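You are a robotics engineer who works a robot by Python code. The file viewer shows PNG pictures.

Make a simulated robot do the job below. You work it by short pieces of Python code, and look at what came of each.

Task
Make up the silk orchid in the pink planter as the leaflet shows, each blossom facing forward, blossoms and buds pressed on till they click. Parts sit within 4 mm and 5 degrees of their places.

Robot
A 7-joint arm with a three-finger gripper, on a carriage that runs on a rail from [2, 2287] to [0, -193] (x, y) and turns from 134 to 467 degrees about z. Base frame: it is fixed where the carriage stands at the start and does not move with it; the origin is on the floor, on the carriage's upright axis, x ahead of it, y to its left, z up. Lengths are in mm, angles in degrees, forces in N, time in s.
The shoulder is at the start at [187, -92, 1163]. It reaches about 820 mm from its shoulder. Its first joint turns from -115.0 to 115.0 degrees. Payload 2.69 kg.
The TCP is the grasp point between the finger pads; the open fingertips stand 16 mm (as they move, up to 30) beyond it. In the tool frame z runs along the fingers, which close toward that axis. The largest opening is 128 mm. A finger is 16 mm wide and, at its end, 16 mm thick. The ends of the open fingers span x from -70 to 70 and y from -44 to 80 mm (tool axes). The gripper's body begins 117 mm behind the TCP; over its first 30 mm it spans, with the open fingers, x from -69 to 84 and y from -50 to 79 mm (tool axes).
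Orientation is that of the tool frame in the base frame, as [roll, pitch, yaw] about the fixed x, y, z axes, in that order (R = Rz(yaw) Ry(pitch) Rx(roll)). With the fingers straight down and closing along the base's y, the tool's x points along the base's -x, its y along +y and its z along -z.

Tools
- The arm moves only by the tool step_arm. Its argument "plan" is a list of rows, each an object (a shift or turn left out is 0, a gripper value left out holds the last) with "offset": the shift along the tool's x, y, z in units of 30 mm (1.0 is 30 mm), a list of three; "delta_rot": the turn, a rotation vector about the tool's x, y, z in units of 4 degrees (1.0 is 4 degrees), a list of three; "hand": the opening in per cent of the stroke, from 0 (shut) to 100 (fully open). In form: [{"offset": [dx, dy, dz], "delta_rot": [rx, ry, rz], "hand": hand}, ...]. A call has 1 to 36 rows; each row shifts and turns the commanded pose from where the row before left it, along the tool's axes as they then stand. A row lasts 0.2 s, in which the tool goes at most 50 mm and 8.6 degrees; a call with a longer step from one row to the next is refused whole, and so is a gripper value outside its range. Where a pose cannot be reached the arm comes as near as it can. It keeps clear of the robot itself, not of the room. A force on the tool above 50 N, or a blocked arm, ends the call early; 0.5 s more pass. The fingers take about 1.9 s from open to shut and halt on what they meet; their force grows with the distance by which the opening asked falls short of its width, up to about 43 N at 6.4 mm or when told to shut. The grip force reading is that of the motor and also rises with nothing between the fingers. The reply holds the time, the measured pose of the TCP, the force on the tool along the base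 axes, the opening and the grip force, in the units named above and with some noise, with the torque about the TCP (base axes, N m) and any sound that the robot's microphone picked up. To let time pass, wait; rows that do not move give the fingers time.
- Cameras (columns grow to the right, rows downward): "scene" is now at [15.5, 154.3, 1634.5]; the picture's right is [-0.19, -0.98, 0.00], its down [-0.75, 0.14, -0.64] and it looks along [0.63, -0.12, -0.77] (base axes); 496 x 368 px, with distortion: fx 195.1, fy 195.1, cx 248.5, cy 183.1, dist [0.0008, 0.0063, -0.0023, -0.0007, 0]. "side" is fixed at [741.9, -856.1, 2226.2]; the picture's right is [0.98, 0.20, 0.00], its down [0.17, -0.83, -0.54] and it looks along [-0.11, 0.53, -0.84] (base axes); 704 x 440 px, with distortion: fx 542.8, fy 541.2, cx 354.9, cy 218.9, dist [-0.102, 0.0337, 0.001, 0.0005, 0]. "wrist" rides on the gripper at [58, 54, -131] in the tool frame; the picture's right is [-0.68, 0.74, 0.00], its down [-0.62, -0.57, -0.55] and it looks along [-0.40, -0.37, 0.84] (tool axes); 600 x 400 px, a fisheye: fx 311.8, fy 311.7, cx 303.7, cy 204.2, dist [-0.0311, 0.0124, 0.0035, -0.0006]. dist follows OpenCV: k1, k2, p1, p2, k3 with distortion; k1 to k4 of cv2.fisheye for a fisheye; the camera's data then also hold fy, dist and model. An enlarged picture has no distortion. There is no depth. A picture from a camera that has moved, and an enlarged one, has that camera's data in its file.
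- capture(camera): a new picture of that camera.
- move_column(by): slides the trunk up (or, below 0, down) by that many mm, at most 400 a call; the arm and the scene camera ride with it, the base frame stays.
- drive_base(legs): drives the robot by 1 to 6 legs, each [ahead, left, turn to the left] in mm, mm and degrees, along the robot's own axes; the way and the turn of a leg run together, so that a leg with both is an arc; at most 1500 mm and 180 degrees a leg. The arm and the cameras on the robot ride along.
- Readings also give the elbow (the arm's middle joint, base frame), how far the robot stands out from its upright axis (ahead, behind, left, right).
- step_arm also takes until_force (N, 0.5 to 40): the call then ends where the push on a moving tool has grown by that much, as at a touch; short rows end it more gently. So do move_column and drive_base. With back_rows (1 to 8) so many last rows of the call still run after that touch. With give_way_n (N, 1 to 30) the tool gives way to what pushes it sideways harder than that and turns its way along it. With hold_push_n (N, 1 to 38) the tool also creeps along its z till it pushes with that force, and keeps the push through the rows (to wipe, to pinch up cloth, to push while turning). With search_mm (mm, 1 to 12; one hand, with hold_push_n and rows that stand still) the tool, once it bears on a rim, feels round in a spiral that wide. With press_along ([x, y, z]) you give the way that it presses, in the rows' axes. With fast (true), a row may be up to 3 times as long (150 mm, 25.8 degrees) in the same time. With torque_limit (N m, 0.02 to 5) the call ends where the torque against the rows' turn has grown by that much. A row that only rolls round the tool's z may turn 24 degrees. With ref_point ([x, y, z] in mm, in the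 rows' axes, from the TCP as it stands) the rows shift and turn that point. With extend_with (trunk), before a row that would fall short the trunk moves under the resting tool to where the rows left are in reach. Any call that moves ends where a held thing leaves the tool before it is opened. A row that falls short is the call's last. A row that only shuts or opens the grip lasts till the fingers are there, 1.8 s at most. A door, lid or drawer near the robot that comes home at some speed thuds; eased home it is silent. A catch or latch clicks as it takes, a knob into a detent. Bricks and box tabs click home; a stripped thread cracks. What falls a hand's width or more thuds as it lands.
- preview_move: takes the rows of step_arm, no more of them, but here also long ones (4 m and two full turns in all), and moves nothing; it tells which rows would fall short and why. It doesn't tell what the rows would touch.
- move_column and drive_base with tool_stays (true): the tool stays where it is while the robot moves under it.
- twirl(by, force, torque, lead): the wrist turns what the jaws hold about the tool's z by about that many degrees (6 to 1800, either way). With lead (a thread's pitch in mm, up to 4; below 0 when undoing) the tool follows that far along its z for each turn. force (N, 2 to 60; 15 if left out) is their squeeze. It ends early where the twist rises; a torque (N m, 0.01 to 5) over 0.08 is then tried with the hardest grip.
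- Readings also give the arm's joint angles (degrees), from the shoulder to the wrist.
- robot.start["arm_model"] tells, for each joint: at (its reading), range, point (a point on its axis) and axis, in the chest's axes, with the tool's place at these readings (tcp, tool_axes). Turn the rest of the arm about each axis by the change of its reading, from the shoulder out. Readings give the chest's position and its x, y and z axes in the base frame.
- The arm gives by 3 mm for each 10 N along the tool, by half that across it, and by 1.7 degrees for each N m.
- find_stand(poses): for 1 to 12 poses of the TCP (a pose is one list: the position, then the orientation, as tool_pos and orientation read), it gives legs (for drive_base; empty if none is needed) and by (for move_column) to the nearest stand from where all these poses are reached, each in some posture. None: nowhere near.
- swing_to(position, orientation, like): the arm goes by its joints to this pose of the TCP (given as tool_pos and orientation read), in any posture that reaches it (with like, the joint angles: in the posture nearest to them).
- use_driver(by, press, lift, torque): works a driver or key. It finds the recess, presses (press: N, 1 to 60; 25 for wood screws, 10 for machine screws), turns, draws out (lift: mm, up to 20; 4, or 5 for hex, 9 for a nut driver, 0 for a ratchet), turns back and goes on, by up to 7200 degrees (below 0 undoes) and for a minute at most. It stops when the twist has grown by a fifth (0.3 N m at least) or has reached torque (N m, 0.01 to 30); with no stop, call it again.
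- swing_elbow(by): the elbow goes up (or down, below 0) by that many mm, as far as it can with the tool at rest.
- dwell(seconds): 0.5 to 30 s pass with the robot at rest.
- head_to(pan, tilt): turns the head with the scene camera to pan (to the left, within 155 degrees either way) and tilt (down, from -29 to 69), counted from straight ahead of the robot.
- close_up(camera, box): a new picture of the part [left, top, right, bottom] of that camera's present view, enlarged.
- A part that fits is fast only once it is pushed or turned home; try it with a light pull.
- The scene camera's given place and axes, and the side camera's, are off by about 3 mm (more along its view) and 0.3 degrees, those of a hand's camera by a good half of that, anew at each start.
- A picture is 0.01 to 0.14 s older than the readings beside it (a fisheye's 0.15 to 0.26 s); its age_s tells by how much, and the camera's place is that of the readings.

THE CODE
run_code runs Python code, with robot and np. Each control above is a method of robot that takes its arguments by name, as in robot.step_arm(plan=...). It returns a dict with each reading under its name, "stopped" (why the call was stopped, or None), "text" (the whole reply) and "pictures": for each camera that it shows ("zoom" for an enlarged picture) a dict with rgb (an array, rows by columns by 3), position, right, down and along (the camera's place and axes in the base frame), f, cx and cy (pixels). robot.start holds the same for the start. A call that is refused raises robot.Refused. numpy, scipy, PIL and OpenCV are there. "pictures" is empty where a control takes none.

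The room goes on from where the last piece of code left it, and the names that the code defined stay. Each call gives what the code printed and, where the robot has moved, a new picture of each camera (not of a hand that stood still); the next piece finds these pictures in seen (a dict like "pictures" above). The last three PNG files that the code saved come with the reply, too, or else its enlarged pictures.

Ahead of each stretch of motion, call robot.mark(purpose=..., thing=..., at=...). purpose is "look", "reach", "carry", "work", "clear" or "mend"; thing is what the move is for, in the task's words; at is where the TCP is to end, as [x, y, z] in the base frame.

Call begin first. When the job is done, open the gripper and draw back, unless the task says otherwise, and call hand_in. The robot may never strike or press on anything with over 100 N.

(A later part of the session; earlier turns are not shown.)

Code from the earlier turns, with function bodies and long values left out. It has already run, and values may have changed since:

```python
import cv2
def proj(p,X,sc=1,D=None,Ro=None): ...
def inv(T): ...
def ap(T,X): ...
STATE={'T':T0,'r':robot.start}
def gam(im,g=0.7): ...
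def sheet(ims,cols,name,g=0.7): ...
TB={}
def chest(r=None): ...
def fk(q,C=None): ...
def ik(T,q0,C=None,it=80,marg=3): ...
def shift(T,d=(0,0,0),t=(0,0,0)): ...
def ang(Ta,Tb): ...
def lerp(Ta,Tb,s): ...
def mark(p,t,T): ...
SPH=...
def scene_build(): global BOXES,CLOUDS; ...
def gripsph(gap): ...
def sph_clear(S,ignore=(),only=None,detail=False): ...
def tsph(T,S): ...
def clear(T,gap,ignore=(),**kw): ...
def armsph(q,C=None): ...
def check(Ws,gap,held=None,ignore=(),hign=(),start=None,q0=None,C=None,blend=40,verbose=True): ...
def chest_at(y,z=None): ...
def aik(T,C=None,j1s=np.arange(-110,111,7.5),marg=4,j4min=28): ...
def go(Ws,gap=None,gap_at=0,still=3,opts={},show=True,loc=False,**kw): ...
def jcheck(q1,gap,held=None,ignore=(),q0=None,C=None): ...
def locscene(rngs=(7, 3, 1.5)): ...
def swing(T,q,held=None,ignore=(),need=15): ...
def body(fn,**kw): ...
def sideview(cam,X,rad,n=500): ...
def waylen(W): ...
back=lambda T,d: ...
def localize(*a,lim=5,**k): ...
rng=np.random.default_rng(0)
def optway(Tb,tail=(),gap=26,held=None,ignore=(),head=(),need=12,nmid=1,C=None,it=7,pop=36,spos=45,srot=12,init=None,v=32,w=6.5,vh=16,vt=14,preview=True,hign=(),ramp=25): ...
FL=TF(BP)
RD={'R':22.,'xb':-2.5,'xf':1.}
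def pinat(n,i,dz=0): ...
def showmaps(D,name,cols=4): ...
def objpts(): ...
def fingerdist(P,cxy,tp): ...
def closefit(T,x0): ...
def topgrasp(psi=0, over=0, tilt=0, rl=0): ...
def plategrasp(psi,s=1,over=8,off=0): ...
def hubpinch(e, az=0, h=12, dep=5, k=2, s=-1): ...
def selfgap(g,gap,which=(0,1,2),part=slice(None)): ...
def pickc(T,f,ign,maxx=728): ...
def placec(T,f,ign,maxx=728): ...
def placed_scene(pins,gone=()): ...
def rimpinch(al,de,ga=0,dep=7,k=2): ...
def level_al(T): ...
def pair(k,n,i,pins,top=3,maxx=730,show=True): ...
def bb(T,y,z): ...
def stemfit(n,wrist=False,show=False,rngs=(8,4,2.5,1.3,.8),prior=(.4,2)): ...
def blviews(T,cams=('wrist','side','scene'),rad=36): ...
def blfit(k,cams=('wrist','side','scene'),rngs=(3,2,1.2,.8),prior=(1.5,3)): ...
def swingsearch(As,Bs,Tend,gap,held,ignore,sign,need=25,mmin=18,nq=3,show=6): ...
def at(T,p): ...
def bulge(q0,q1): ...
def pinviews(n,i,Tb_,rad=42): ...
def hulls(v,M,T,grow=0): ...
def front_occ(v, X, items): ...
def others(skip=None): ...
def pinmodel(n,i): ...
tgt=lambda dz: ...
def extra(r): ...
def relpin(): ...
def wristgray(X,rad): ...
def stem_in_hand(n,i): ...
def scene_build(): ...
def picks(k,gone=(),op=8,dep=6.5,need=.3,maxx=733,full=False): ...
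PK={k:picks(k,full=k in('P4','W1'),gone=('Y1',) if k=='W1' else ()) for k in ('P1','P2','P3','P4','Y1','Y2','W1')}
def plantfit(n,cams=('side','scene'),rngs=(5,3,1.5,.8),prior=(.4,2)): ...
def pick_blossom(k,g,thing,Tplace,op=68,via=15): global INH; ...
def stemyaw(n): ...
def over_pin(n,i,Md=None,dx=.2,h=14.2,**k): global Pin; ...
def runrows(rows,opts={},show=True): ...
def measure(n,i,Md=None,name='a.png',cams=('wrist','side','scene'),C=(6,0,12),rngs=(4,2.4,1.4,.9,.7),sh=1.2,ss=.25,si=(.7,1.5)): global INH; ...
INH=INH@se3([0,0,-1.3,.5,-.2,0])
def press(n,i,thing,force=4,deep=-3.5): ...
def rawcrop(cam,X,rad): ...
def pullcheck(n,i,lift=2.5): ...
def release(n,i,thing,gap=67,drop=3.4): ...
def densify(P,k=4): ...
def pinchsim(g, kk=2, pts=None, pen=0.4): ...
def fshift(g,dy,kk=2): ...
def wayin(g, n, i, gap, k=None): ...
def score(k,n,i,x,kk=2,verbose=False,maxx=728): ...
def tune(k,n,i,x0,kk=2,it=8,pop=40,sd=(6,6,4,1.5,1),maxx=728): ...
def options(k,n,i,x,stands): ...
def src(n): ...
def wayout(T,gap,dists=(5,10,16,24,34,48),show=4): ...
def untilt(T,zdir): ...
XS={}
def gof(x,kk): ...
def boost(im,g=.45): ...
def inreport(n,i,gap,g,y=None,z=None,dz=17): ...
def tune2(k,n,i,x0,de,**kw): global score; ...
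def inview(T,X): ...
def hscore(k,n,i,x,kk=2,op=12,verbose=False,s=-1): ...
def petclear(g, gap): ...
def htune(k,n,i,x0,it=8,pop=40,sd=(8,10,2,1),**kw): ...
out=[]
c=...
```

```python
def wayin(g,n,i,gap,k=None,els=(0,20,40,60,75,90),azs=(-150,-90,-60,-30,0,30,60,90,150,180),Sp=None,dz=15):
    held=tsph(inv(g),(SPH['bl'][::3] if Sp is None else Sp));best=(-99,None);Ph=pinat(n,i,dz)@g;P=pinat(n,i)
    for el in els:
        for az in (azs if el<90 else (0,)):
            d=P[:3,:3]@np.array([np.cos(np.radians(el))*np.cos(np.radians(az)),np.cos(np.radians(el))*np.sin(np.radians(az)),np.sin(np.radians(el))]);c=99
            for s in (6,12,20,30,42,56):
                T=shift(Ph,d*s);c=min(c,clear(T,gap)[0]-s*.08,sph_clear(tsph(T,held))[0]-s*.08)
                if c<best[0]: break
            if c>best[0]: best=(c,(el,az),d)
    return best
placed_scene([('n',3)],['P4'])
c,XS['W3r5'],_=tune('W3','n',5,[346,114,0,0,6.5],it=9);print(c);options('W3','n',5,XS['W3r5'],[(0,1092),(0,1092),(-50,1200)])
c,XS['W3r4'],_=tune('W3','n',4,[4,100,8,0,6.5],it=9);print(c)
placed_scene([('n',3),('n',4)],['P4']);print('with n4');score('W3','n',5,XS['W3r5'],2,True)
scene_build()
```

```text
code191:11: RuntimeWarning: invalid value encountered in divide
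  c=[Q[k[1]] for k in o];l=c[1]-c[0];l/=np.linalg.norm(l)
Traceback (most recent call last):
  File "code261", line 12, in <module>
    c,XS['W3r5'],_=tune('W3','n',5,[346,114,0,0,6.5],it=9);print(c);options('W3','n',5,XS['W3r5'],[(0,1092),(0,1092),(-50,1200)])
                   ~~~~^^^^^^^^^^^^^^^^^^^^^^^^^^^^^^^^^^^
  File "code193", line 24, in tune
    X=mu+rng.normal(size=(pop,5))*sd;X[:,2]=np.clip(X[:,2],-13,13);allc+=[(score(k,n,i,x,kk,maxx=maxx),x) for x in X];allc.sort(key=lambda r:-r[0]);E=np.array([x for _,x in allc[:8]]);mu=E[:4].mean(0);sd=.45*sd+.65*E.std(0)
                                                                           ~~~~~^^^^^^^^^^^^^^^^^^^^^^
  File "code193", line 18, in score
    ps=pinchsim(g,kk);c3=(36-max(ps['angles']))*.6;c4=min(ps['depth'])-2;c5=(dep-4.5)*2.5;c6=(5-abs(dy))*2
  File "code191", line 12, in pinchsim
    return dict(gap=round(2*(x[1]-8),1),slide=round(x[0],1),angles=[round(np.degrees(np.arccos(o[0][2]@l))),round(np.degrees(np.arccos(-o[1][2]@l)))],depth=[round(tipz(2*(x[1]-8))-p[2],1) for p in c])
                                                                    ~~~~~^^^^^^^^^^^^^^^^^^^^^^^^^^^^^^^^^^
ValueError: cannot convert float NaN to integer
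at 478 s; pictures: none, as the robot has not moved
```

```python
_pinchsim=pinchsim
def pinchsim(g,kk=2,pts=None,pen=.4):
    try:
        with np.errstate(all='ignore'): return _pinchsim(g,kk,pts,pen)
    except ValueError: return dict(gap=0,slide=0,angles=[90,90],depth=[0,0])
placed_scene([('n',3)],['P4'])
c,XS['W3r5'],_=tune('W3','n',5,[346,114,0,0,6.5],it=9);print(c);options('W3','n',5,XS['W3r5'],[(0,1092),(0,1092),(-50,1200)])
c,XS['W3r4'],_=tune('W3','n',4,[4,100,8,0,6.5],it=9);print(c)
placed_scene([('n',3),('n',4)],['P4']);print('with n4');score('W3','n',5,XS['W3r5'],2,True)
scene_build()
```

```text
[345.4 115.5   1.3   3.3   7.2] pick 1.8 place 2.6 {'gap': np.float64(59.6), 'slide': np.float64(0.5), 'angles': [18, 4], 'depth': [np.float64(7.8), np.float64(4.6)]} wrist [ 357. -416. 1069.] [ 537. -149. 1322.]
2.5637767397346067
k 2 turn 106 pick 1.8 place 6.5 way (np.float64(5.538440187275036), (75, -30))
    pick (0, 1092) [(36, [35, 27, 47, 107, 36, 34, 136]), (38, [70, -23, 46, 109, -122, -28, -20])]
    place (0, 1092) [(45, [60, -58, 27, 71, 6, 108, 32]), (45, [60, -58, 27, 71, -105, -108, -79])]
    place (-50, 1200) [(55, [-45, 75, 37, 82, -3, 109, -2]), (52, [-50, 80, 39, 76, -112, -112, -109])]
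k 1 turn 176 pick 1.8 place 6.5 way (np.float64(5.5384401872750395), (75, -30))
    pick (0, 1092) [(59, [5, 65, 54, 88, 19, 49, 19]), (36, [75, -30, 47, 107, -124, -28, -136])]
    place (0, 1092) [(45, [60, -58, 27, 71, 6, 108, -88]), (26, [0, 25, 17, 88, -104, -121, 146])]
    place (-50, 1200) [(51, [-40, 69, 34, 87, -1, 106, -121]), (48, [-35, 63, 32, 91, -115, -103, 124])]
k 0 turn 101 pick 1.8 place 6.5 way (np.float64(5.538440187275036), (75, -30))
    pick (0, 1092) [(59, [5, 65, 54, 88, 19, 49, -101]), (38, [70, -23, 46, 109, -122, -28, 100])]
    place (0, 1092) [(37, [-10, 38, 20, 83, -12, 127, 117]), (45, [60, -58, 27, 71, -105, -108, 41])]
    place (-50, 1200) [(54, [-45, 75, 37, 82, -3, 109, 118]), (52, [-50, 80, 39, 76, -112, -112, 11])]
    [  7.9 101.9   6.8   1.4   5.8] pick -0.5 place 0.5 {'gap': np.float64(57.7), 'slide': np.float64(-0.1), 'angles': [31, 28], 'depth': [np.float64(5.0), np.float64(10.7)]} wrist [ 493. -484. 1072.] [ 474.  -78. 1338.]
0.47383437904912284
with n4
    [345.4 115.5   1.3   3.3   7.2] pick 1.8 place -0.6 {'gap': np.float64(59.6), 'slide': np.float64(0.5), 'angles': [18, 4], 'depth': [np.float64(7.8), np.float64(4.6)]} wrist [ 357. -416. 1069.] [ 537. -149. 1322.]
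at 478 s; pictures: none, as the robot has not moved
```

```python
xP4=XS['P4',-8];kk=1;gb=gof(xP4,kk);G=TB['P4']@gb;T0=STATE['T'].copy();T1=shift(T0,np.array([-.55,.82,.1])*42)
print([('%.1f %s'%clear(lerp(T0,T1,s),66)[:2]) for s in (0,.1,.2,.35,.5,.75,1)])
print([(s,'%.1f %s'%clear(back(G,s),66)[:2]) for s in (0,8,15,22,30,45,70)])
q0=np.array(STATE['r']['joint angles']);q1=np.array(bb(back(G,70),16,1092)[0][1],float);print(q1,back(G,70)[:3,3])
Ta_=at(untilt(fk(q0+(q1-q0)*.15)[0],[.2,-.9,-.6]),[615,35,1185]);Tb2=at(untilt(fk(q0+(q1-q0)*.5)[0],[0.15,-.3,-1]),[585,-170,1090])
print(ang(T0,Ta_),ang(Ta_,Tb2),ang(Tb2,G))
try:
    W,args=optway(back(G,75),[back(G,35)],66,head=[T1],need=24,init=[Ta_,Tb2],w=8,srot=6,spos=25,it=9)
    check(W,66,blend=args['blend'])
except RuntimeError as e: print(e)
```

```text
['2.8 g4', '3.9 g4', '4.4 g4', '6.5 g4', '10.0 g4', '17.4 g4', '25.7 g4']
[(0, '2.6 P4'), (8, '3.9 P4'), (15, '6.2 teal'), (22, '7.5 teal'), (30, '9.1 teal'), (45, '13.6 teal'), (70, '29.7 teal')]
[  5.  59.  44. 104.  74.  30. 128.] [ 538.54 -392.04  869.54]
38.82841864454321 105.53192529318032 177.0525012516641
   way 1 len 1169 pen 0 ('g4', np.float64(23.3)) [[614.0, 54.0, 1192.0], [585.0, -147.0, 1093.0], [536.0, -391.0, 874.0]]
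  leg 0 {'hand': (2.8, 'g4', 0.0)}
  leg 1 {'hand': (23.0, 'g4', 1.21)}
  leg 2 {'hand': (23.3, 'g4', 2.11)}
  leg 3 {'hand': (35.1, 'peg12', 3.94)}
  leg 4 {'hand': (10.0, 'teal', 5.0)}
  ik err 0.2 q [ 107.  -79.   57.   82. -124.   -9.   16.]
at 478 s; pictures: scene, wrist, side, z.png
```

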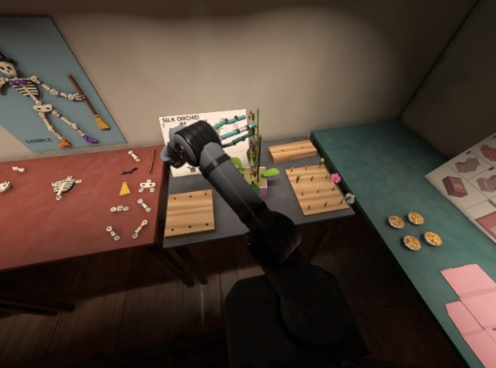

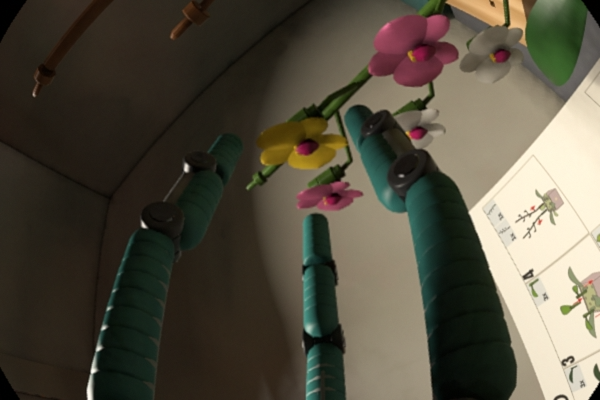

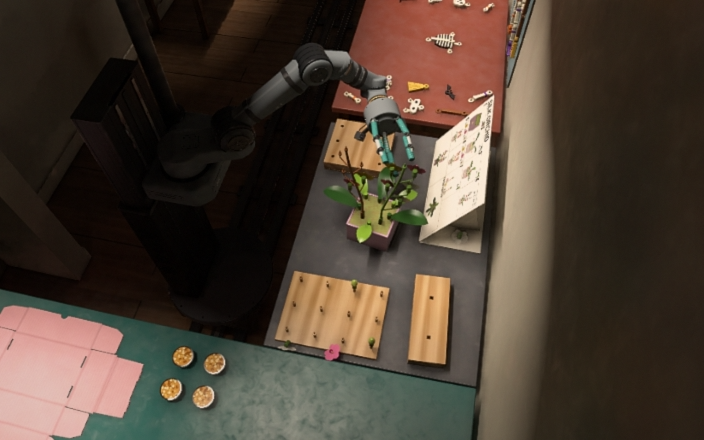

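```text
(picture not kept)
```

```python
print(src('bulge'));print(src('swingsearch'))
Tg=back(G,80);S=[(m,q) for m,q in aik(Tg,chest(),j1s=np.arange(-40,71,10.)) if q[5]<0]
for m,q in sorted(S,key=lambda r:r[1][0]): print(round(m),q.round())
```

```text
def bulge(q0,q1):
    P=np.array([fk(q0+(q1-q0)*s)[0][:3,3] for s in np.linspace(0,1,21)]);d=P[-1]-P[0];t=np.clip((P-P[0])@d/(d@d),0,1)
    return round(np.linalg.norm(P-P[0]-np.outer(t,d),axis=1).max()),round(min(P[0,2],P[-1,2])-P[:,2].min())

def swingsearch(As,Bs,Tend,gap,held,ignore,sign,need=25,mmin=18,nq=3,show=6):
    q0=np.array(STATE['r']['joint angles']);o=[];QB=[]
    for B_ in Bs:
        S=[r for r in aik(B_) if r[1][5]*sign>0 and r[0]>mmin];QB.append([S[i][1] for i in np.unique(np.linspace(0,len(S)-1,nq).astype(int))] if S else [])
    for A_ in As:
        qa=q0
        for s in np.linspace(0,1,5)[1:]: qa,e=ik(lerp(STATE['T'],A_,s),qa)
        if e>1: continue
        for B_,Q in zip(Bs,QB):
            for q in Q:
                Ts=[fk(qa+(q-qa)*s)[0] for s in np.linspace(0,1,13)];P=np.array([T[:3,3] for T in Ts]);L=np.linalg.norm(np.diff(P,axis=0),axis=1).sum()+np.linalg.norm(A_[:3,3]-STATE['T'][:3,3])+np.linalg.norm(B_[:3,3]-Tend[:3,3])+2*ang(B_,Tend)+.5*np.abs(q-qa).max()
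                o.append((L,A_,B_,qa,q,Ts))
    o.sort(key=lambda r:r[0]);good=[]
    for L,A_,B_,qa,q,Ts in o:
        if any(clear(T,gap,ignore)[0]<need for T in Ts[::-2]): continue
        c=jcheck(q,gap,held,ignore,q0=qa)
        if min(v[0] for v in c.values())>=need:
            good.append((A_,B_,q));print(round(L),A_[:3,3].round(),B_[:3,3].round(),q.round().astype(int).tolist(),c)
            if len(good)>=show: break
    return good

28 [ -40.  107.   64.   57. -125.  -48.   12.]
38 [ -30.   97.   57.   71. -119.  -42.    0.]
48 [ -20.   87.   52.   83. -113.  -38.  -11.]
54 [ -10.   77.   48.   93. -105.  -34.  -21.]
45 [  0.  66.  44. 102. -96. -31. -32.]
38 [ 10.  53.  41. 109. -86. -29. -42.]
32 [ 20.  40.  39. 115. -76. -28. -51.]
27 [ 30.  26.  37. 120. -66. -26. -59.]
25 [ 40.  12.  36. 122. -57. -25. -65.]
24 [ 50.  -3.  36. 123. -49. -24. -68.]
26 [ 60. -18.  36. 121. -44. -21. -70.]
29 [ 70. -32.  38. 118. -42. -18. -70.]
at 478 s; pictures: none, as the robot has not moved
```

```python
q1=np.array([-5,72,46,98,-100,-33,-26.]);res=[]
for s in (.2,.3,.4):
  for zd in ([.2,-.6,-.8],[.3,-.8,-.6],[.1,-.5,-1]):
    for p in ([590,-110,1130],[570,-150,1090],[560,-190,1050]):
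        A_=at(untilt(fk(q0+(q1-q0)*s)[0],zd),p);Ta_=at(lerp(T1,A_,.5),[615,45,1190]);qa=q0
        for Tx,Ty in ((T0,T1),(T1,Ta_),(Ta_,A_)):
            for u in np.linspace(0,1,6)[1:]: qa,e=ik(lerp(Tx,Ty,u),qa)
        qb=min([q for m,q in S if m>35],key=lambda q:np.abs(q-qa).sum())
        c=jcheck(qb,66,q0=qa);res.append((min(min(v[0] for v in c.values()),30)*5-bulge(qa,qb)[0]-ang(T1,A_)-ang(A_,Tg),s,zd,p,A_,qa,qb,c,e))
res.sort(key=lambda r:-r[0])
for r in res[:5]: print(round(r[0]),r[1:4],r[5].round(),r[6].round(),bulge(r[5],r[6]),r[7],round(r[8],1))
A_=res[0][4]
W,args=optway(A_,[],66,head=[T1],need=24,init=[at(lerp(T1,A_,.45),[615,45,1190])],w=7,srot=6,spos=20,it=8)
check(W,66,blend=args['blend'])
```

```text
-16 (0.2, [0.3, -0.8, -0.6], [560, -190, 1050]) [ 10. -18.  12. 129. -92.  66.  -3.] [ 10.  53.  41. 109. -86. -29. -42.] (49, 0) {'hand': (24.4, 'stem_n', 0.08), 'arm': (33.4, 'stem_n', 0.08)} 0.0
-16 (0.3, [0.3, -0.8, -0.6], [560, -190, 1050]) [  9. -17.  12. 129. -92.  66. -11.] [ 10.  53.  41. 109. -86. -29. -42.] (49, 0) {'hand': (24.6, 'stem_n', 0.08), 'arm': (33.6, 'stem_n', 0.08)} 0.0
-17 (0.4, [0.3, -0.8, -0.6], [560, -190, 1050]) [  9. -17.  12. 129. -92.  65. -18.] [ 10.  53.  41. 109. -86. -29. -42.] (48, 0) {'hand': (24.6, 'stem_n', 0.08), 'arm': (33.6, 'stem_n', 0.08)} 0.0
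-25 (0.3, [0.2, -0.6, -0.8], [560, -190, 1050]) [ 14. -14.   9. 115. -64.  62. -43.] [ 10.  53.  41. 109. -86. -29. -42.] (77, 0) {'hand': (37.2, 'teal', 1.0), 'arm': (90.9, 'stem_n', 0.0)} 0.1
-25 (0.4, [0.2, -0.6, -0.8], [560, -190, 1050]) [ 14. -14.   9. 115. -64.  62. -50.] [ 10.  53.  41. 109. -86. -29. -42.] (77, 0) {'hand': (37.2, 'teal', 1.0), 'arm': (90.9, 'stem_n', 0.0)} 0.1
   way 1 len 681 pen 26 ('g4', np.float64(21.6)) [[660.0, 33.0, 1281.0], [560.0, -190.0, 1050.0]]
  leg 0 {'hand': (2.8, 'g4', 0.0)}
  leg 1 {'hand': (21.6, 'g4', 1.11)}
  leg 2 {'hand': (25.0, 'stem_n', 2.87), 'arm': (39.0, 'stem_n', 3.0)}
  ik err 0.2 q [  5. -10.  11. 130. -93.  64.  -2.]
at 478 s; pictures: scene, wrist, side, z.png
```

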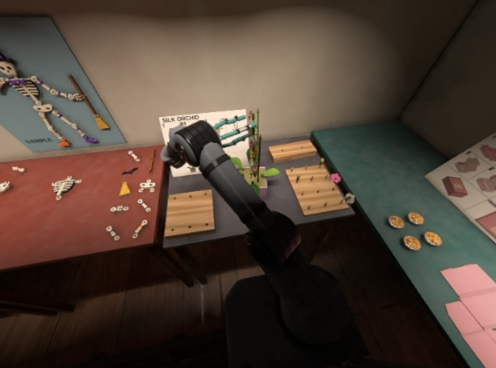

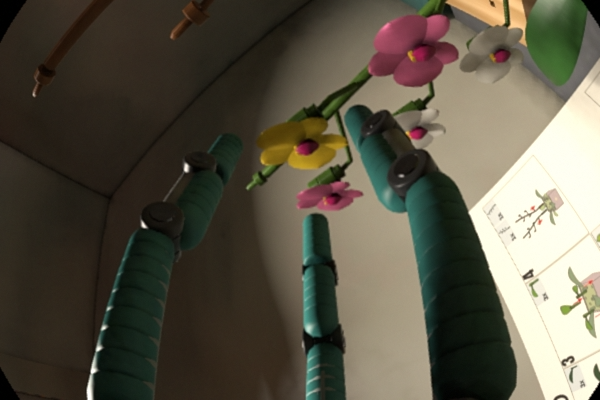

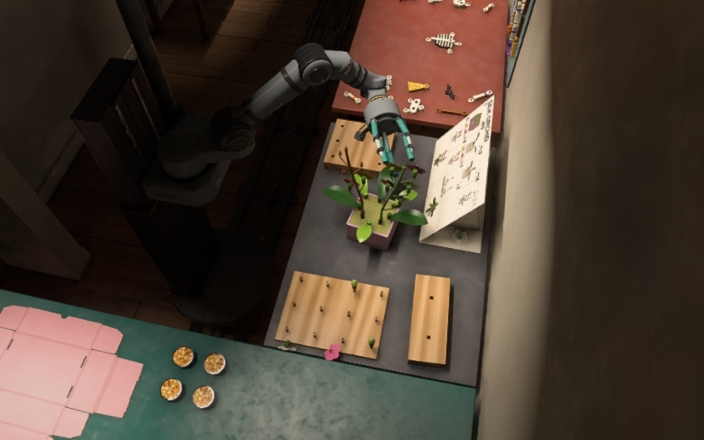

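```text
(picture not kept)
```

```python
A_=res[3][4]
W,args=optway(A_,[],66,head=[T1],need=24,init=[at(lerp(T1,A_,.5),[615,30,1205])],w=7,srot=6,spos=20,it=8)
qa=check(W,66,blend=args['blend']);print(jcheck(res[3][6],66,q0=qa),bulge(qa,res[3][6]))
```

```text
way 1 len 596 pen 3 ('stem_n', np.float64(22.8)) [[602.0, 60.0, 1253.0], [560.0, -190.0, 1050.0]]
  leg 0 {'hand': (2.8, 'g4', 0.0)}
  leg 1 {'hand': (23.2, 'g4', 1.13)}
  leg 2 {'hand': (21.7, 'stem_n', 2.31)}
  ik err 0.2 q [ 10.  -8.   9. 115. -64.  60. -44.]
{'hand': (37.2, 'teal', 1.0), 'arm': (90.9, 'stem_n', 0.0)} (75, 0)
at 478 s; pictures: scene, wrist, side, z.png
```

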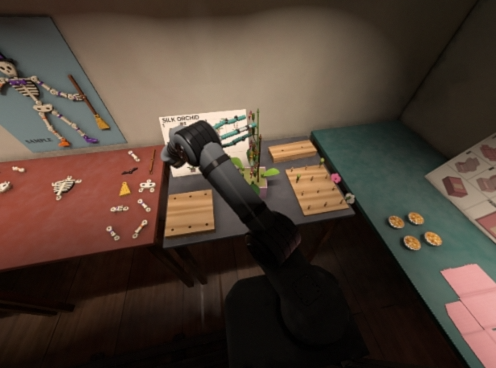

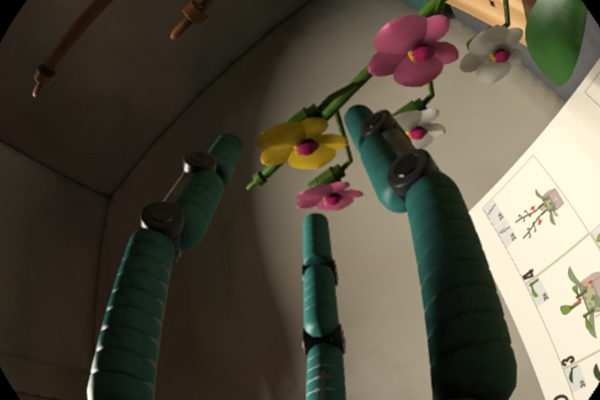

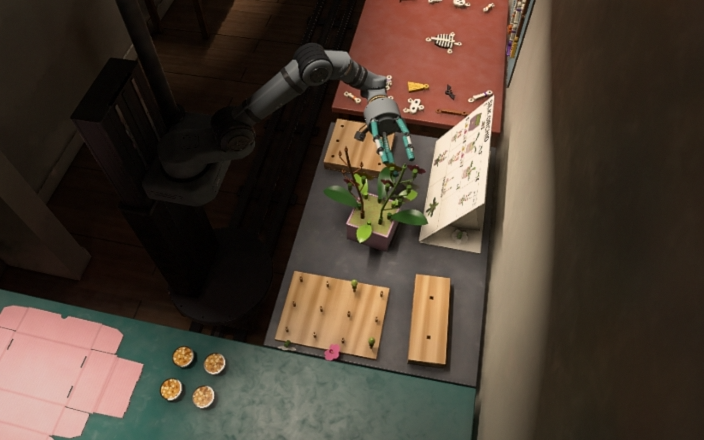

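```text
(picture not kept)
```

```python
args['v']=[14,24,28]
mark('reach','pink blossom',G)
go(W,still=0,**args)
qa=np.array(STATE['r']['joint angles']);qb=min([q for m,q in S if m>35],key=lambda q:np.abs(q-qa).sum());print(qb.round(),bulge(qa,qb))
swing(Tg,qb,need=25)
localize();ims=blfit('P4')+plantfit('g')[:2];sheet(ims,3,'a.png');score('P4','n',3,xP4,1,True)
```

```text
t 483.4 pos [559.5, -190.8, 1048.3] F [-0.4, -0.2, 0.4] M [0.02, 0.01, -0.02] gap 66.4 gf 0.0 q [9, -7, 9, 116, -65, 59, -43] 
   pose [ 559.95 -190.17 1050.02] err [-0.05 -0.17  0.02] [-0.08 -0.12 -0.02]
[ 10.  53.  41. 109. -86. -29. -42.] (73, 0)
   swing {'hand': (37.0, 'teal', 1.0), 'arm': (90.5, 'stem_n', 0.0)}
t 485.8 pos [533.0, -389.6, 877.2] F [0.3, -0.5, 0.0] M [0.01, 0.01, 0.02] gap 66.4 gf 0.1 q [8, 56, 42, 108, -87, -30, -42] 
   chest [0.4, 16.5, 1094.9] base [-2.6, 15.6, -0.0] 
   seen: shift [-0.02 -0.7   1.22] [ 0.03  0.15 -0.03] sd [0.2  0.26 0.27] n 238 / 249 br:93 sr:125 sr1:20
P4 moved [-0.01 -0.09 -0.42] [-0.1  0.1 -0.3]
g foot-hole [ -0.84  -1.54 -36.01] rot err [-1.58  1.36 -2.46]
   g 1 on pin [1.5 0.5 0.8] rot to stem [ 0.  -1.5  2.9] to planter [1.1 0.2 0.4] [90, 36]
   g 2 on pin [-0.4  0.5  0.2] rot to stem [-0.4 -1.4  1.6] to planter [ 0.7  0.4 -0.8] [86, 93]
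   g 5 on pin [1.3 0.5 0.5] rot to stem [-0.1 -1.6  2.6] to planter [1.  0.2 0.1] [109, 110]
   g 3 on pin [1.5 0.5 0.7] rot to stem [-0.  -1.7  2.7] to planter [1.1 0.1 0.2] [93, 44]
   g 4 on pin [-1.1  0.6  0.3] rot to stem [ 0.1 -1.5  2.1] to planter [ 1.2  0.3 -0.3] [103, 105]
    [ 27.9 -10.   -0.3  -0.4   6.7] pick 2.8 place 6.8 {'gap': np.float64(57.0), 'slide': np.float64(0.8), 'angles': [16, 18], 'depth': [np.float64(10.2), np.float64(12.3)]} wrist [ 420. -351. 1037.] [ 592.  349. 1077.]
at 486 s; pictures: scene, wrist, side, z.png, a.png
```

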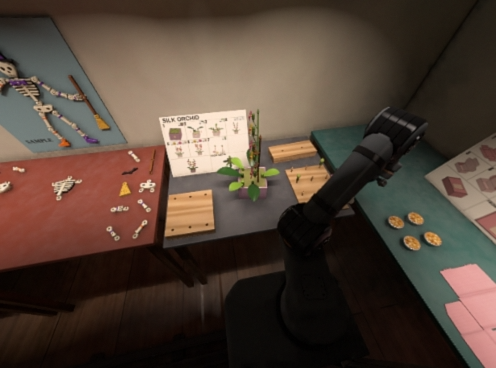

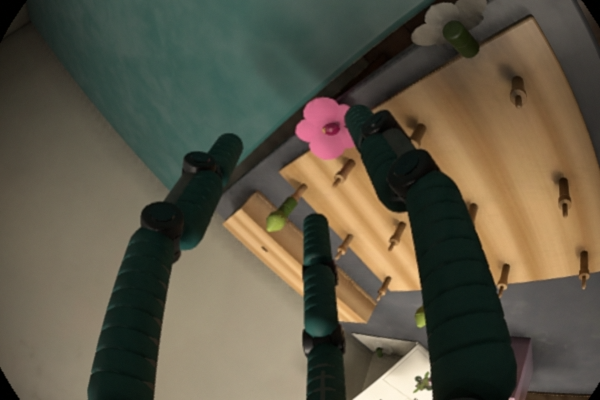

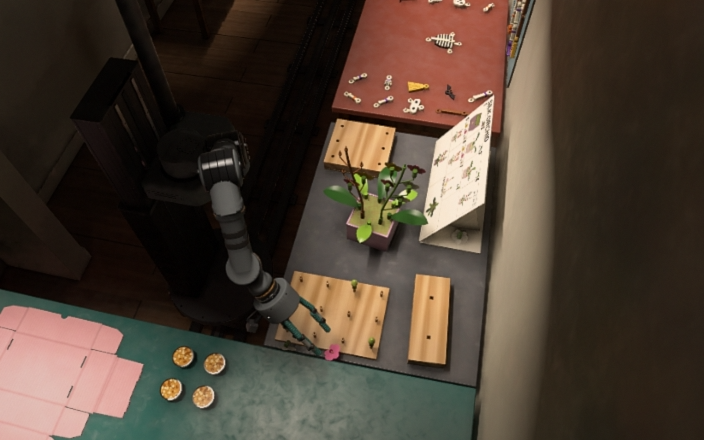

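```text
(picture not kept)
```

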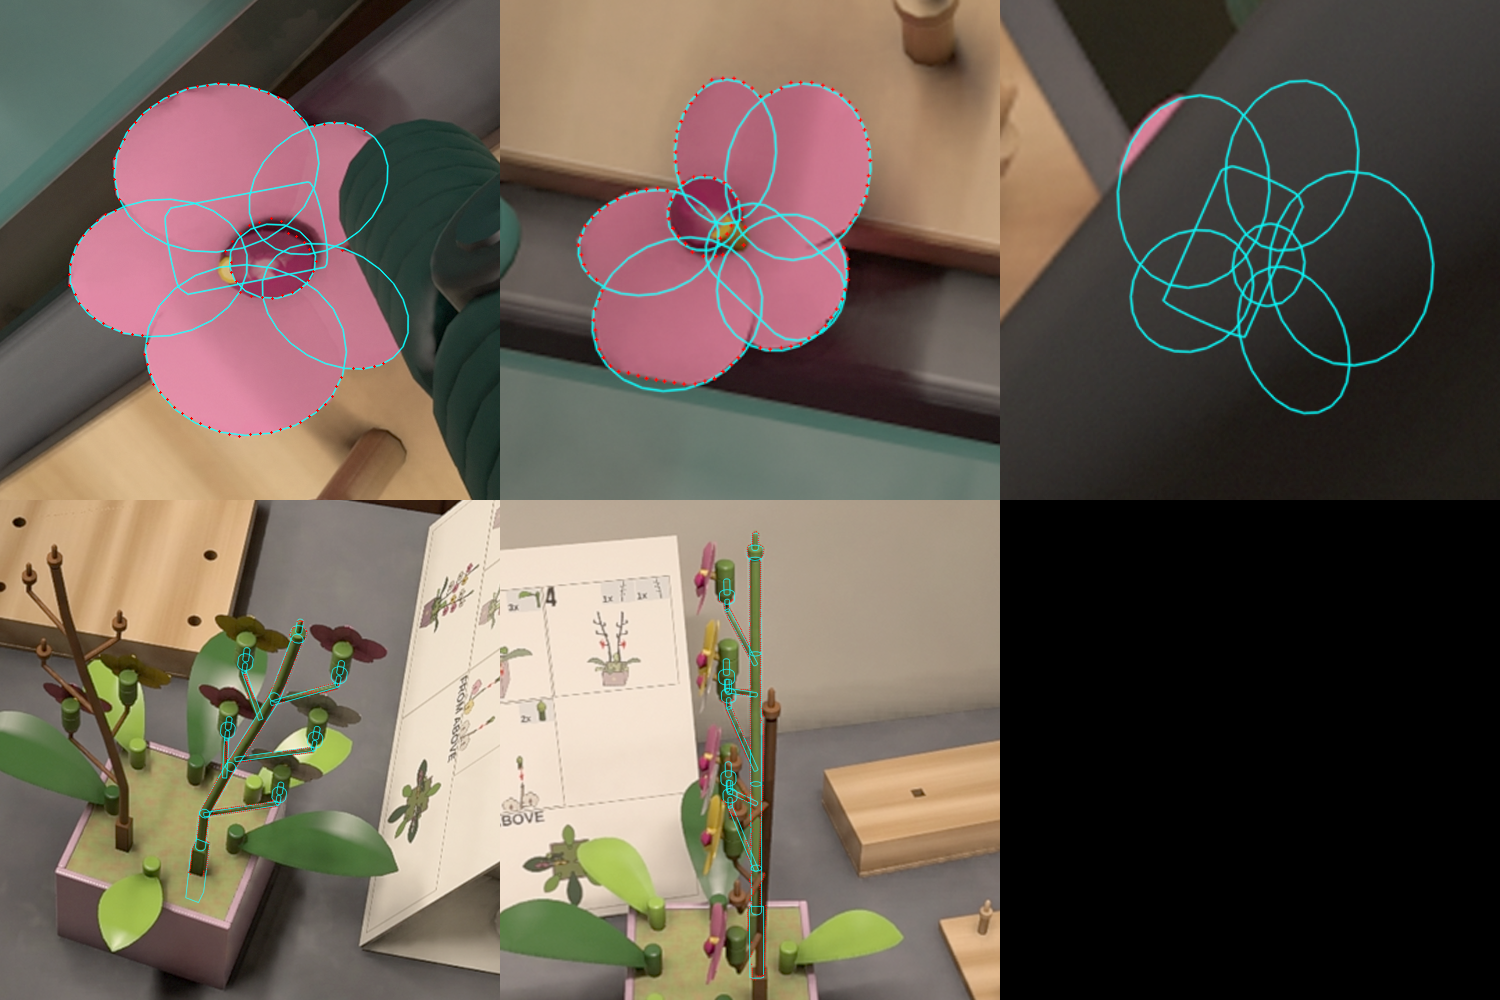

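```python
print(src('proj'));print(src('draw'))
G=TB['P4']@gb;S_=tsph(G,gripsph(66));c=sph_clear(S_,only=['teal']);print(c,S_[c[2]].round(1),clear(G,66,detail=True),clear(G,57,detail=True))
ims=[]
for cam in ('wrist','side','scene'):
    v=sideview(cam,np.array([560,-415,790.]),70,660)
    if v is None: continue
    im=gam(v['rgb']).copy()
    for (y,z),col in (((-421,799),(255,0,0)),((-402,762),(0,255,255)),((-421,762),(255,255,0))):
        for x in range(440,680,8):
            u=proj(v,np.array([[x,y,z]],float))[0];cv2.circle(im,(int(round(u[0])),int(round(u[1]))),1,col,-1)
    ims.append(im)
sheet(ims,3,'a.png')
```

```text
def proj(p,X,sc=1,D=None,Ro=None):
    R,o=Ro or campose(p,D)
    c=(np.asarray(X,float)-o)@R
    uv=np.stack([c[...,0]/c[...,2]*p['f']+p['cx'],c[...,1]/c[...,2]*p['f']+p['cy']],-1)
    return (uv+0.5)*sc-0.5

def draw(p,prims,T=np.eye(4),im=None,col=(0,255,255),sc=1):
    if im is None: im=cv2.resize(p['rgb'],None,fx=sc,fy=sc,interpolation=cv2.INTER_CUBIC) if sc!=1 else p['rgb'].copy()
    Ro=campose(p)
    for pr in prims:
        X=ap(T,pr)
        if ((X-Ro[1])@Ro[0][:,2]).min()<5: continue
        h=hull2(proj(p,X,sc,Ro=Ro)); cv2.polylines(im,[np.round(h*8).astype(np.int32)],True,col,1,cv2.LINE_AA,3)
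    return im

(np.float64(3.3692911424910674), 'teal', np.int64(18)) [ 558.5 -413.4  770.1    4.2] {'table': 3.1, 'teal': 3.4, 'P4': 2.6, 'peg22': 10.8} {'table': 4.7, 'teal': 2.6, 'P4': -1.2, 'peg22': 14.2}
at 486 s; pictures: a.png
```

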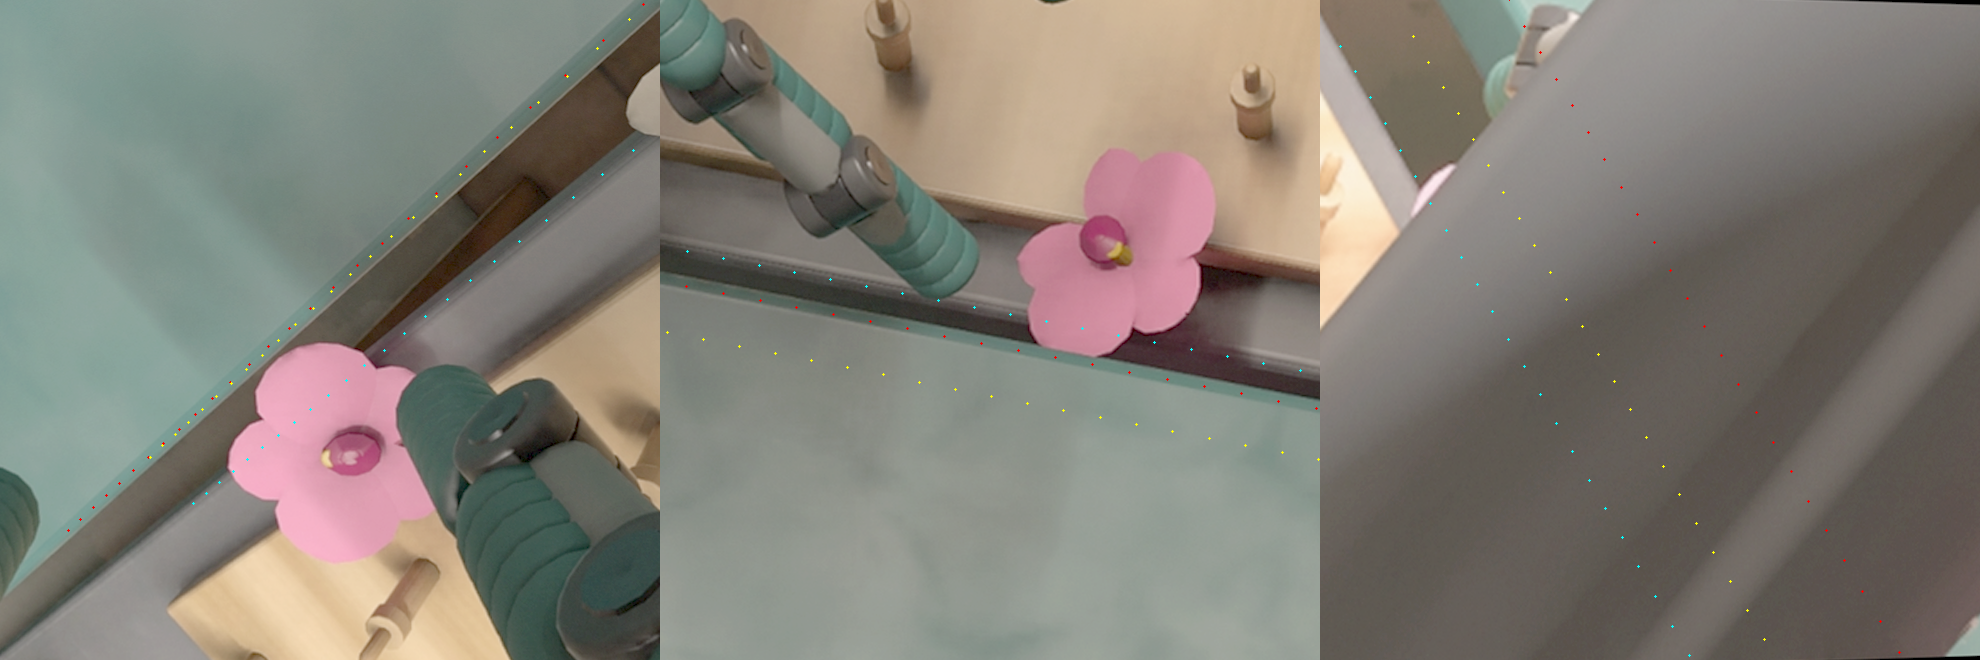

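```python
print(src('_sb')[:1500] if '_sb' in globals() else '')
_scene_build0=scene_build
def scene_build():
    _scene_build0()
    T=np.eye(4);T[:3,3]=[300,-819.3,779];BOXES['teal']=(inv(T),np.array([678,400,20.]))
    T=np.eye(4);T[:3,3]=[682,25.3,742];BOXES['table']=(inv(T),np.array([296,428.7,20.]))
scene_build()
score('P4','n',3,xP4,1,True)
for de in (-4,-10,-16):
    c,XS['P4n',de],_=tune2('P4','n',3,xP4,de,it=9);print(de,c)
```

```text
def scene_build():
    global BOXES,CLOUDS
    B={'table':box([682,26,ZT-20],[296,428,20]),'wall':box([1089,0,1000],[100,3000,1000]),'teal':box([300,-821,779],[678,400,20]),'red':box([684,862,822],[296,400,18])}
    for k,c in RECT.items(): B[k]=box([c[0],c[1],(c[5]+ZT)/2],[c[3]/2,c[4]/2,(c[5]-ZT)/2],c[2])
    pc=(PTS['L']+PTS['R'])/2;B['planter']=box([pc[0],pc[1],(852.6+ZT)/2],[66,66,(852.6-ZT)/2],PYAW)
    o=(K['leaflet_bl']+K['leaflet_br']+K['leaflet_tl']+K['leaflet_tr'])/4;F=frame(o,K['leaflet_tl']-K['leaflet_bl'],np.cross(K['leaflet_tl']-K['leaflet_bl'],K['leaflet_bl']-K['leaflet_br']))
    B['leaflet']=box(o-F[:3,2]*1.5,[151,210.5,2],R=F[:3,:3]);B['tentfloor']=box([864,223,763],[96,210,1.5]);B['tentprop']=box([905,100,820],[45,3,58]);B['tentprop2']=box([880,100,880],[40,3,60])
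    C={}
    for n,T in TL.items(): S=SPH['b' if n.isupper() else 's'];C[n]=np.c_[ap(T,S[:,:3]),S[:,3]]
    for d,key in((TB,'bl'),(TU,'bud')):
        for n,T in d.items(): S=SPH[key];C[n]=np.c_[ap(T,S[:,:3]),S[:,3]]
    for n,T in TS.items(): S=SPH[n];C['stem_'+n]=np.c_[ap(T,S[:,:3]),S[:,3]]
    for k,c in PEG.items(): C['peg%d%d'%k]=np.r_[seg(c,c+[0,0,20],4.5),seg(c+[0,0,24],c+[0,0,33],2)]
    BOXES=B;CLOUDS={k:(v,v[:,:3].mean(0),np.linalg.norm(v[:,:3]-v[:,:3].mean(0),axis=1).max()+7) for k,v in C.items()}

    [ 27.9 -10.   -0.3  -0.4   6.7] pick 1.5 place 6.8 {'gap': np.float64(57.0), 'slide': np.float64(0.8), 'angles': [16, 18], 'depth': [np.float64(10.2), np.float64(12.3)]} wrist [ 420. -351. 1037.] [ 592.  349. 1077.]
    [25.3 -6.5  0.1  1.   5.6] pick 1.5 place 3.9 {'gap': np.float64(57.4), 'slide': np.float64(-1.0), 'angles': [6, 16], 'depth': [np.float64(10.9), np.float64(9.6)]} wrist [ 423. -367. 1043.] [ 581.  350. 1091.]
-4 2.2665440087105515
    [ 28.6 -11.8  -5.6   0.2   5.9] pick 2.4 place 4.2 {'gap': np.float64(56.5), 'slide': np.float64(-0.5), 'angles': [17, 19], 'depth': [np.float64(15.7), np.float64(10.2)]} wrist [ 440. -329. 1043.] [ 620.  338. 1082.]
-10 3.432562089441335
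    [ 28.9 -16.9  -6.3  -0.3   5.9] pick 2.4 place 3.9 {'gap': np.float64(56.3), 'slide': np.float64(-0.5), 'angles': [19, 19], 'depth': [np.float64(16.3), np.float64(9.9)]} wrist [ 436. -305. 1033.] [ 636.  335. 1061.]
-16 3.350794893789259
at 486 s; pictures: none, as the robot has not moved
```

```python
xP4=XS['P4n',-10];gb=gof(xP4,1);G=TB['P4']@gb
check([back(G,50),back(G,26),G],66,blend=10)
go([back(G,50),back(G,26)],v=14,still=2,blend=10,loc=True)
blfit('P4');score('P4','n',3,xP4,1,True)
e=STATE['T'][:3,3]-back(TB['P4']@gb,26)[:3,3];print(e)
if np.linalg.norm(e)<4: pick_blossom('P4',gb,'pink blossom',pinat('n',3)@gb,via=17)
```

```text
leg 0 {'hand': (23.5, 'teal', 0.78)}
  leg 1 {'hand': (11.3, 'teal', 1.76)}
  leg 2 {'hand': (2.7, 'table', 3.0)}
  ik err 0.2 q [  3.  53.  56.  95. -81. -18. -45.]
t 487.7 pos [567.4, -397.1, 832.2] F [0.35, -0.24, -0.28] M [-0.01, -0.02, -0.02] gap 66.4 gf 0.0 q [3, 55, 51, 99, -81, -19, -46] 
   seen: shift [-2.33  0.81  0.14] [0.13 0.08 0.12] sd [0.22 0.29 0.37] n 211 / 214 br:65 sr:126 sr1:20
   pose [ 564.46 -396.07  833.56] err [-2.41  0.63 -0.34] [0.16 0.06 0.1 ]
P4 moved [-0.06 -0.08  0.12] [-0.   0.   0.1]
    [ 28.6 -11.8  -5.6   0.2   5.9] pick 2.5 place 4.2 {'gap': np.float64(56.5), 'slide': np.float64(0.5), 'angles': [19, 17], 'depth': [np.float64(10.2), np.float64(15.7)]} wrist [ 440. -329. 1043.] [ 620.  338. 1082.]
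[-2.36  0.71 -0.47]
t 489.2 pos [582.2, -403.6, 811.3] F [-0.2, 0.1, 0.2] M [-0.02, 0.0, 0.04] gap 66.4 gf 0.1 q [4, 52, 56, 94, -80, -18, -46] 
   pose [ 579.78 -403.68  812.59] err [-0.02  0.02 -0.  ] [ 0.01 -0.01 -0.01]
t 490.8 pos [581.8, -404.1, 811.8] F [0.16, 0.04, 1.43] M [-0.05, -0.07, 0.03] gap 60.7 gf 42.4 q [3, 52, 56, 94, -80, -18, -46] 
   held: in hand [ 0.38  0.18 -0.32 -0.46  0.21  0.75] hand [-0.49 -0.62  0.24 -0.02  0.04  0.05] sd [0.46 0.17 0.07 0.32 0.48 0.62 0.37 0.52 0.52] med 0.58 181
   centre in hand [-16.2   9.9  20.1] planned [-16.2   9.4  20.4]
at 491 s; pictures: scene, wrist, side, z.png, a.png
```

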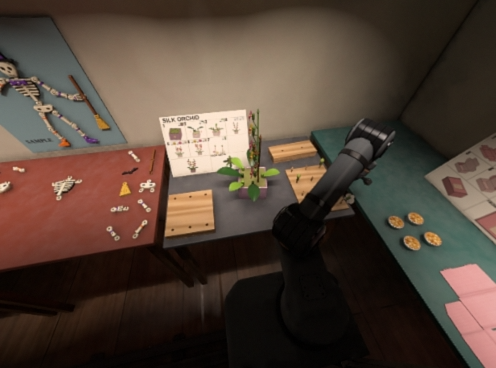

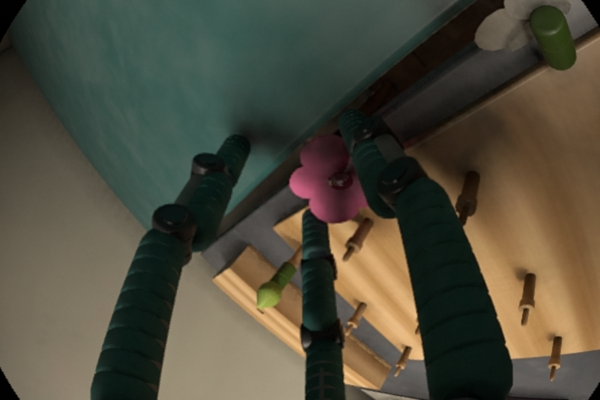

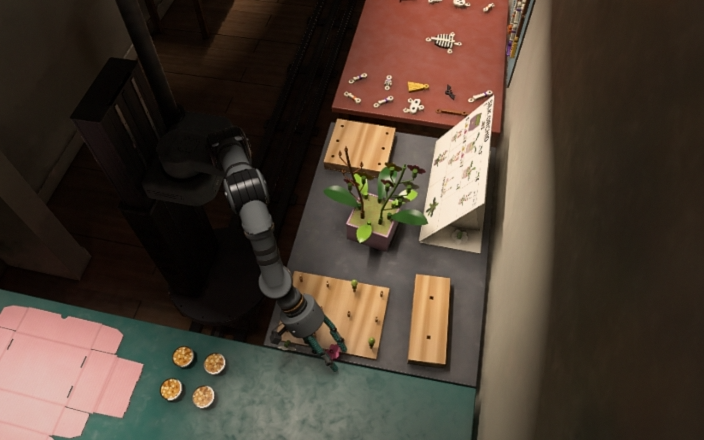

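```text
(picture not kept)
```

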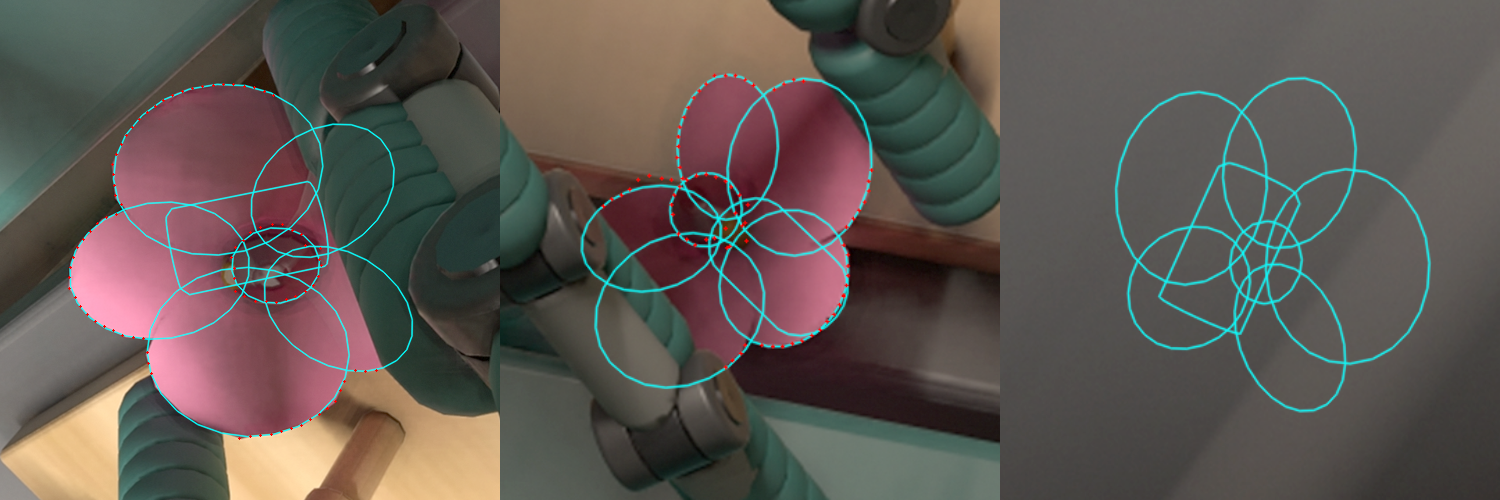

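```python
TP4=TB.pop('P4');scene_build();held=tsph(INH,SPH['bl']);g=inv(INH)
T0=STATE['T'].copy()
for d in (-T0[:3,2],[0,.1,1],[-.25,.15,1],[-.3,.3,1]): 
    d=np.array(d)/np.linalg.norm(d);print(d.round(2),[(round(clear(shift(T0,d*s),60.7)[0],1),round(sph_clear(tsph(shift(T0,d*s),held))[0],1)) for s in (0,5,10,16,30,50,70)])
w,Ph=inreport('n',3,60,g,220,1092)
```

```text
[-0.5   0.27  0.82] [(np.float64(3.0), np.float64(1.1)), (np.float64(4.3), np.float64(2.8)), (np.float64(5.7), np.float64(4.3)), (np.float64(7.3), np.float64(6.3)), (np.float64(11.0), np.float64(15.1)), (np.float64(21.1), np.float64(25.3)), (np.float64(34.1), np.float64(29.8))]
[0.  0.1 1. ] [(np.float64(3.0), np.float64(1.1)), (np.float64(3.5), np.float64(2.1)), (np.float64(4.0), np.float64(2.6)), (np.float64(4.6), np.float64(4.9)), (np.float64(6.5), np.float64(15.3)), (np.float64(21.2), np.float64(32.4)), (np.float64(40.0), np.float64(43.7))]
[-0.24  0.14  0.96] [(np.float64(3.0), np.float64(1.1)), (np.float64(3.7), np.float64(2.4)), (np.float64(4.4), np.float64(3.1)), (np.float64(5.3), np.float64(5.2)), (np.float64(7.5), np.float64(15.3)), (np.float64(21.0), np.float64(32.9)), (np.float64(39.0), np.float64(48.1))]
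[-0.28  0.28  0.92] [(np.float64(3.0), np.float64(1.1)), (np.float64(4.4), np.float64(3.0)), (np.float64(5.8), np.float64(4.4)), (np.float64(7.4), np.float64(7.0)), (np.float64(11.3), np.float64(17.2)), (np.float64(24.3), np.float64(33.2)), (np.float64(40.3), np.float64(41.8))]
(np.float64(6.897936003891775), (40, 0), array([0.12, 0.77, 0.62]))
   on pin [np.float64(5.3), np.float64(5.1), np.float64(5.0), np.float64(4.9), np.float64(5.0)] open (np.float64(2.8310554548693796), 'stem_n')
   0 [ 523.   78. 1068.] 5.3 stem_n 4.9 stem_n (37, [-50, 50, 57, 72, -117, 127, -35])
   8 [ 524.   84. 1073.] 10.9 stem_n 7.8 stem_n (35, [-50, 49, 57, 72, -117, 129, -37])
   16 [ 525.   90. 1078.] 15.3 stem_n 11.4 stem_n (34, [-50, 49, 56, 71, -118, 130, -38])
   30 [ 527.  101. 1087.] 21.8 stem_n 17.0 stem_n (31, [-50, 47, 56, 70, -119, 133, -42])
   50 [ 529.  116. 1099.] 35.3 stem_n 29.1 stem_n (27, [-50, 45, 55, 68, -122, 137, -47])
   70 [ 532.  132. 1112.] 52.4 stem_n 44.2 stem_n (22, [-50, 43, 55, 65, -125, 142, -52])
at 491 s; pictures: none, as the robot has not moved
```

```python
d=np.array([-.32,.28,.9]);d/=np.linalg.norm(d);T1=shift(T0,d*75);q0=np.array(STATE['r']['joint angles']);qa=q0
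for u in np.linspace(0,1,6)[1:]: qa,e=ik(lerp(T0,T1,u),qa)
Tf=shift(Ph,w[2]*50);q1=np.array(bb(Tf,230,1092)[0][1],float);print(qa.round(),q1)
res=[]
for s in (.5,.7):
  for zd in ([0,-.45,-1],[0.1,-.7,-.8],[0.1,-.55,-1]):
    for p in ([420,-110,1030],[410,-130,1000],[430,-110,1060]):
        B_=at(untilt(fk(qa+(q1-qa)*s)[0],zd),p);S=[(m,q) for m,q in aik(B_,chest(),j1s=np.arange(-60,61,10.)) if q[5]>0 and m>25]
        if not S: continue
        qb=min([q for m,q in S],key=lambda q:np.abs(q-qa).sum()+np.abs(q-q1).sum());c=jcheck(qb,60,held,q0=qa)
        cd=min(min(clear(shift(B_,[0,y,0]),60)[0],sph_clear(tsph(shift(B_,[0,y,0]),held))[0]) for y in (0,50,100,150,215))
        res.append((min(min(v[0] for v in c.values()),cd,32)*6-bulge(qa,qb)[0]-ang(T1,B_)-ang(B_,Tf)-.3*np.abs(qb-q1).sum(),s,zd,p,B_,qb,c,cd))
res.sort(key=lambda r:-r[0])
for r in res[:5]: print(round(r[0]),r[1:4],r[5].round(),bulge(qa,r[5]),r[6],round(r[7],1))
```

```text
[  7.  49.  40. 108. -87. -18. -39.] [ -50.   47.   55.   68. -121.  135.  -45.]
-55 (0.7, [0.1, -0.55, -1], [410, -130, 1000]) [-60.  91.  11. 120. -50.  41. -67.] (45, 0) {'hand': (39.9, 'peg12', 0.0), 'arm': (117.1, 'stem_n', 0.79), 'held': (41.8, 'peg12', 0.0)} 59.6
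-60 (0.5, [0.1, -0.55, -1], [410, -130, 1000]) [-60.  91.  11. 120. -50.  41. -80.] (45, 0) {'hand': (39.9, 'peg12', 0.0), 'arm': (117.1, 'stem_n', 0.79), 'held': (41.8, 'peg12', 0.0)} 64.8
-61 (0.7, [0, -0.45, -1], [410, -130, 1000]) [-50.  81.  10. 118. -44.  50. -75.] (48, 0) {'hand': (39.9, 'peg12', 0.0), 'arm': (119.0, 'stem_n', 0.88), 'held': (41.8, 'peg12', 0.0)} 48.7
-65 (0.7, [0.1, -0.55, -1], [420, -110, 1030]) [-60.  86.   8. 116. -48.  50. -72.] (57, 0) {'hand': (39.9, 'peg12', 0.0), 'arm': (113.6, 'stem_n', 0.75), 'held': (41.8, 'peg12', 0.0)} 48.0
-65 (0.5, [0, -0.45, -1], [410, -130, 1000]) [-50.  81.  10. 118. -44.  50. -89.] (48, 0) {'hand': (39.9, 'peg12', 0.0), 'arm': (119.0, 'stem_n', 0.88), 'held': (41.8, 'peg12', 0.0)} 56.6
at 491 s; pictures: none, as the robot has not moved
```

```python
B_=res[0][4]
r=go([shift(T0,d*20),T1],v=[8,18],blend=8,still=1,opts={'until_force':5})
print(STATE['r']['finger_gap'])
if not r['stopped'] and STATE['r']['finger_gap']>54:
    qa=np.array(STATE['r']['joint angles']);S=[(m,q) for m,q in aik(B_,chest(),j1s=np.array([-30.,-20])) if q[5]>0];qb=S[0][1];print(qb.round(),bulge(qa,qb))
    swing(B_,qb,held,need=25)
    q=np.array(STATE['r']['joint angles']);C=chest()
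    cl=[min(clear(shift(STATE['T'],[0,s,0]),60)[0],sph_clear(armsph(q,chest_at(C[1,3]+s)))[0]) for s in (0,50,100,150,200,235)];print(np.round(cl))
    if min(cl)>35: body(robot.drive_base,legs=[[0,235,0]]);locscene()
```

```text
t 494.3 pos [556.2, -383.3, 879.8] F [0.4, 0.1, 0.1] M [-0.02, 0.0, -0.03] gap 60.3 gf 42.9 q [8, 48, 40, 108, -86, -18, -40] 
   pose [ 556.68 -382.88  880.16] err [ 0.25 -0.69 -0.31] [ 0.04 -0.01 -0.02]
60.3
[-30.  55.  -3. 138. -54.  41. -57.] (49, 0)
   swing {'hand': (40.1, 'peg12', 0.0), 'arm': (122.7, 'stem_n', 0.83), 'held': (41.7, 'peg12', 0.0)}
t 497.8 pos [410.1, -129.7, 999.6] F [0.6, 0.1, -0.1] M [0.01, -0.01, 0.0] gap 60.1 gf 42.5 q [-30, 54, -4, 138, -54, 41, -57] 
   chest [0.2, 15.2, 1095.1] base [-2.5, 15.6, -0.0] 
[86. 63. 66. 60. 68. 82.]
t 499.9 pos [409.9, 107.9, 1001.0] F [1.6, 0.5, 1.0] M [0.0, -0.01, -0.03] gap 60.1 gf 43.2 q [-30, 54, -4, 138, -54, 41, -57] 
   chest [0.9, 254.3, 1093.8] base [1.3, 254.6, -0.3] 
   head camera offset [ 0.77 -0.6   0.48 -0.02  0.08  0.04] med 0.23 289
at 500 s; pictures: scene, wrist, side, z.png
```

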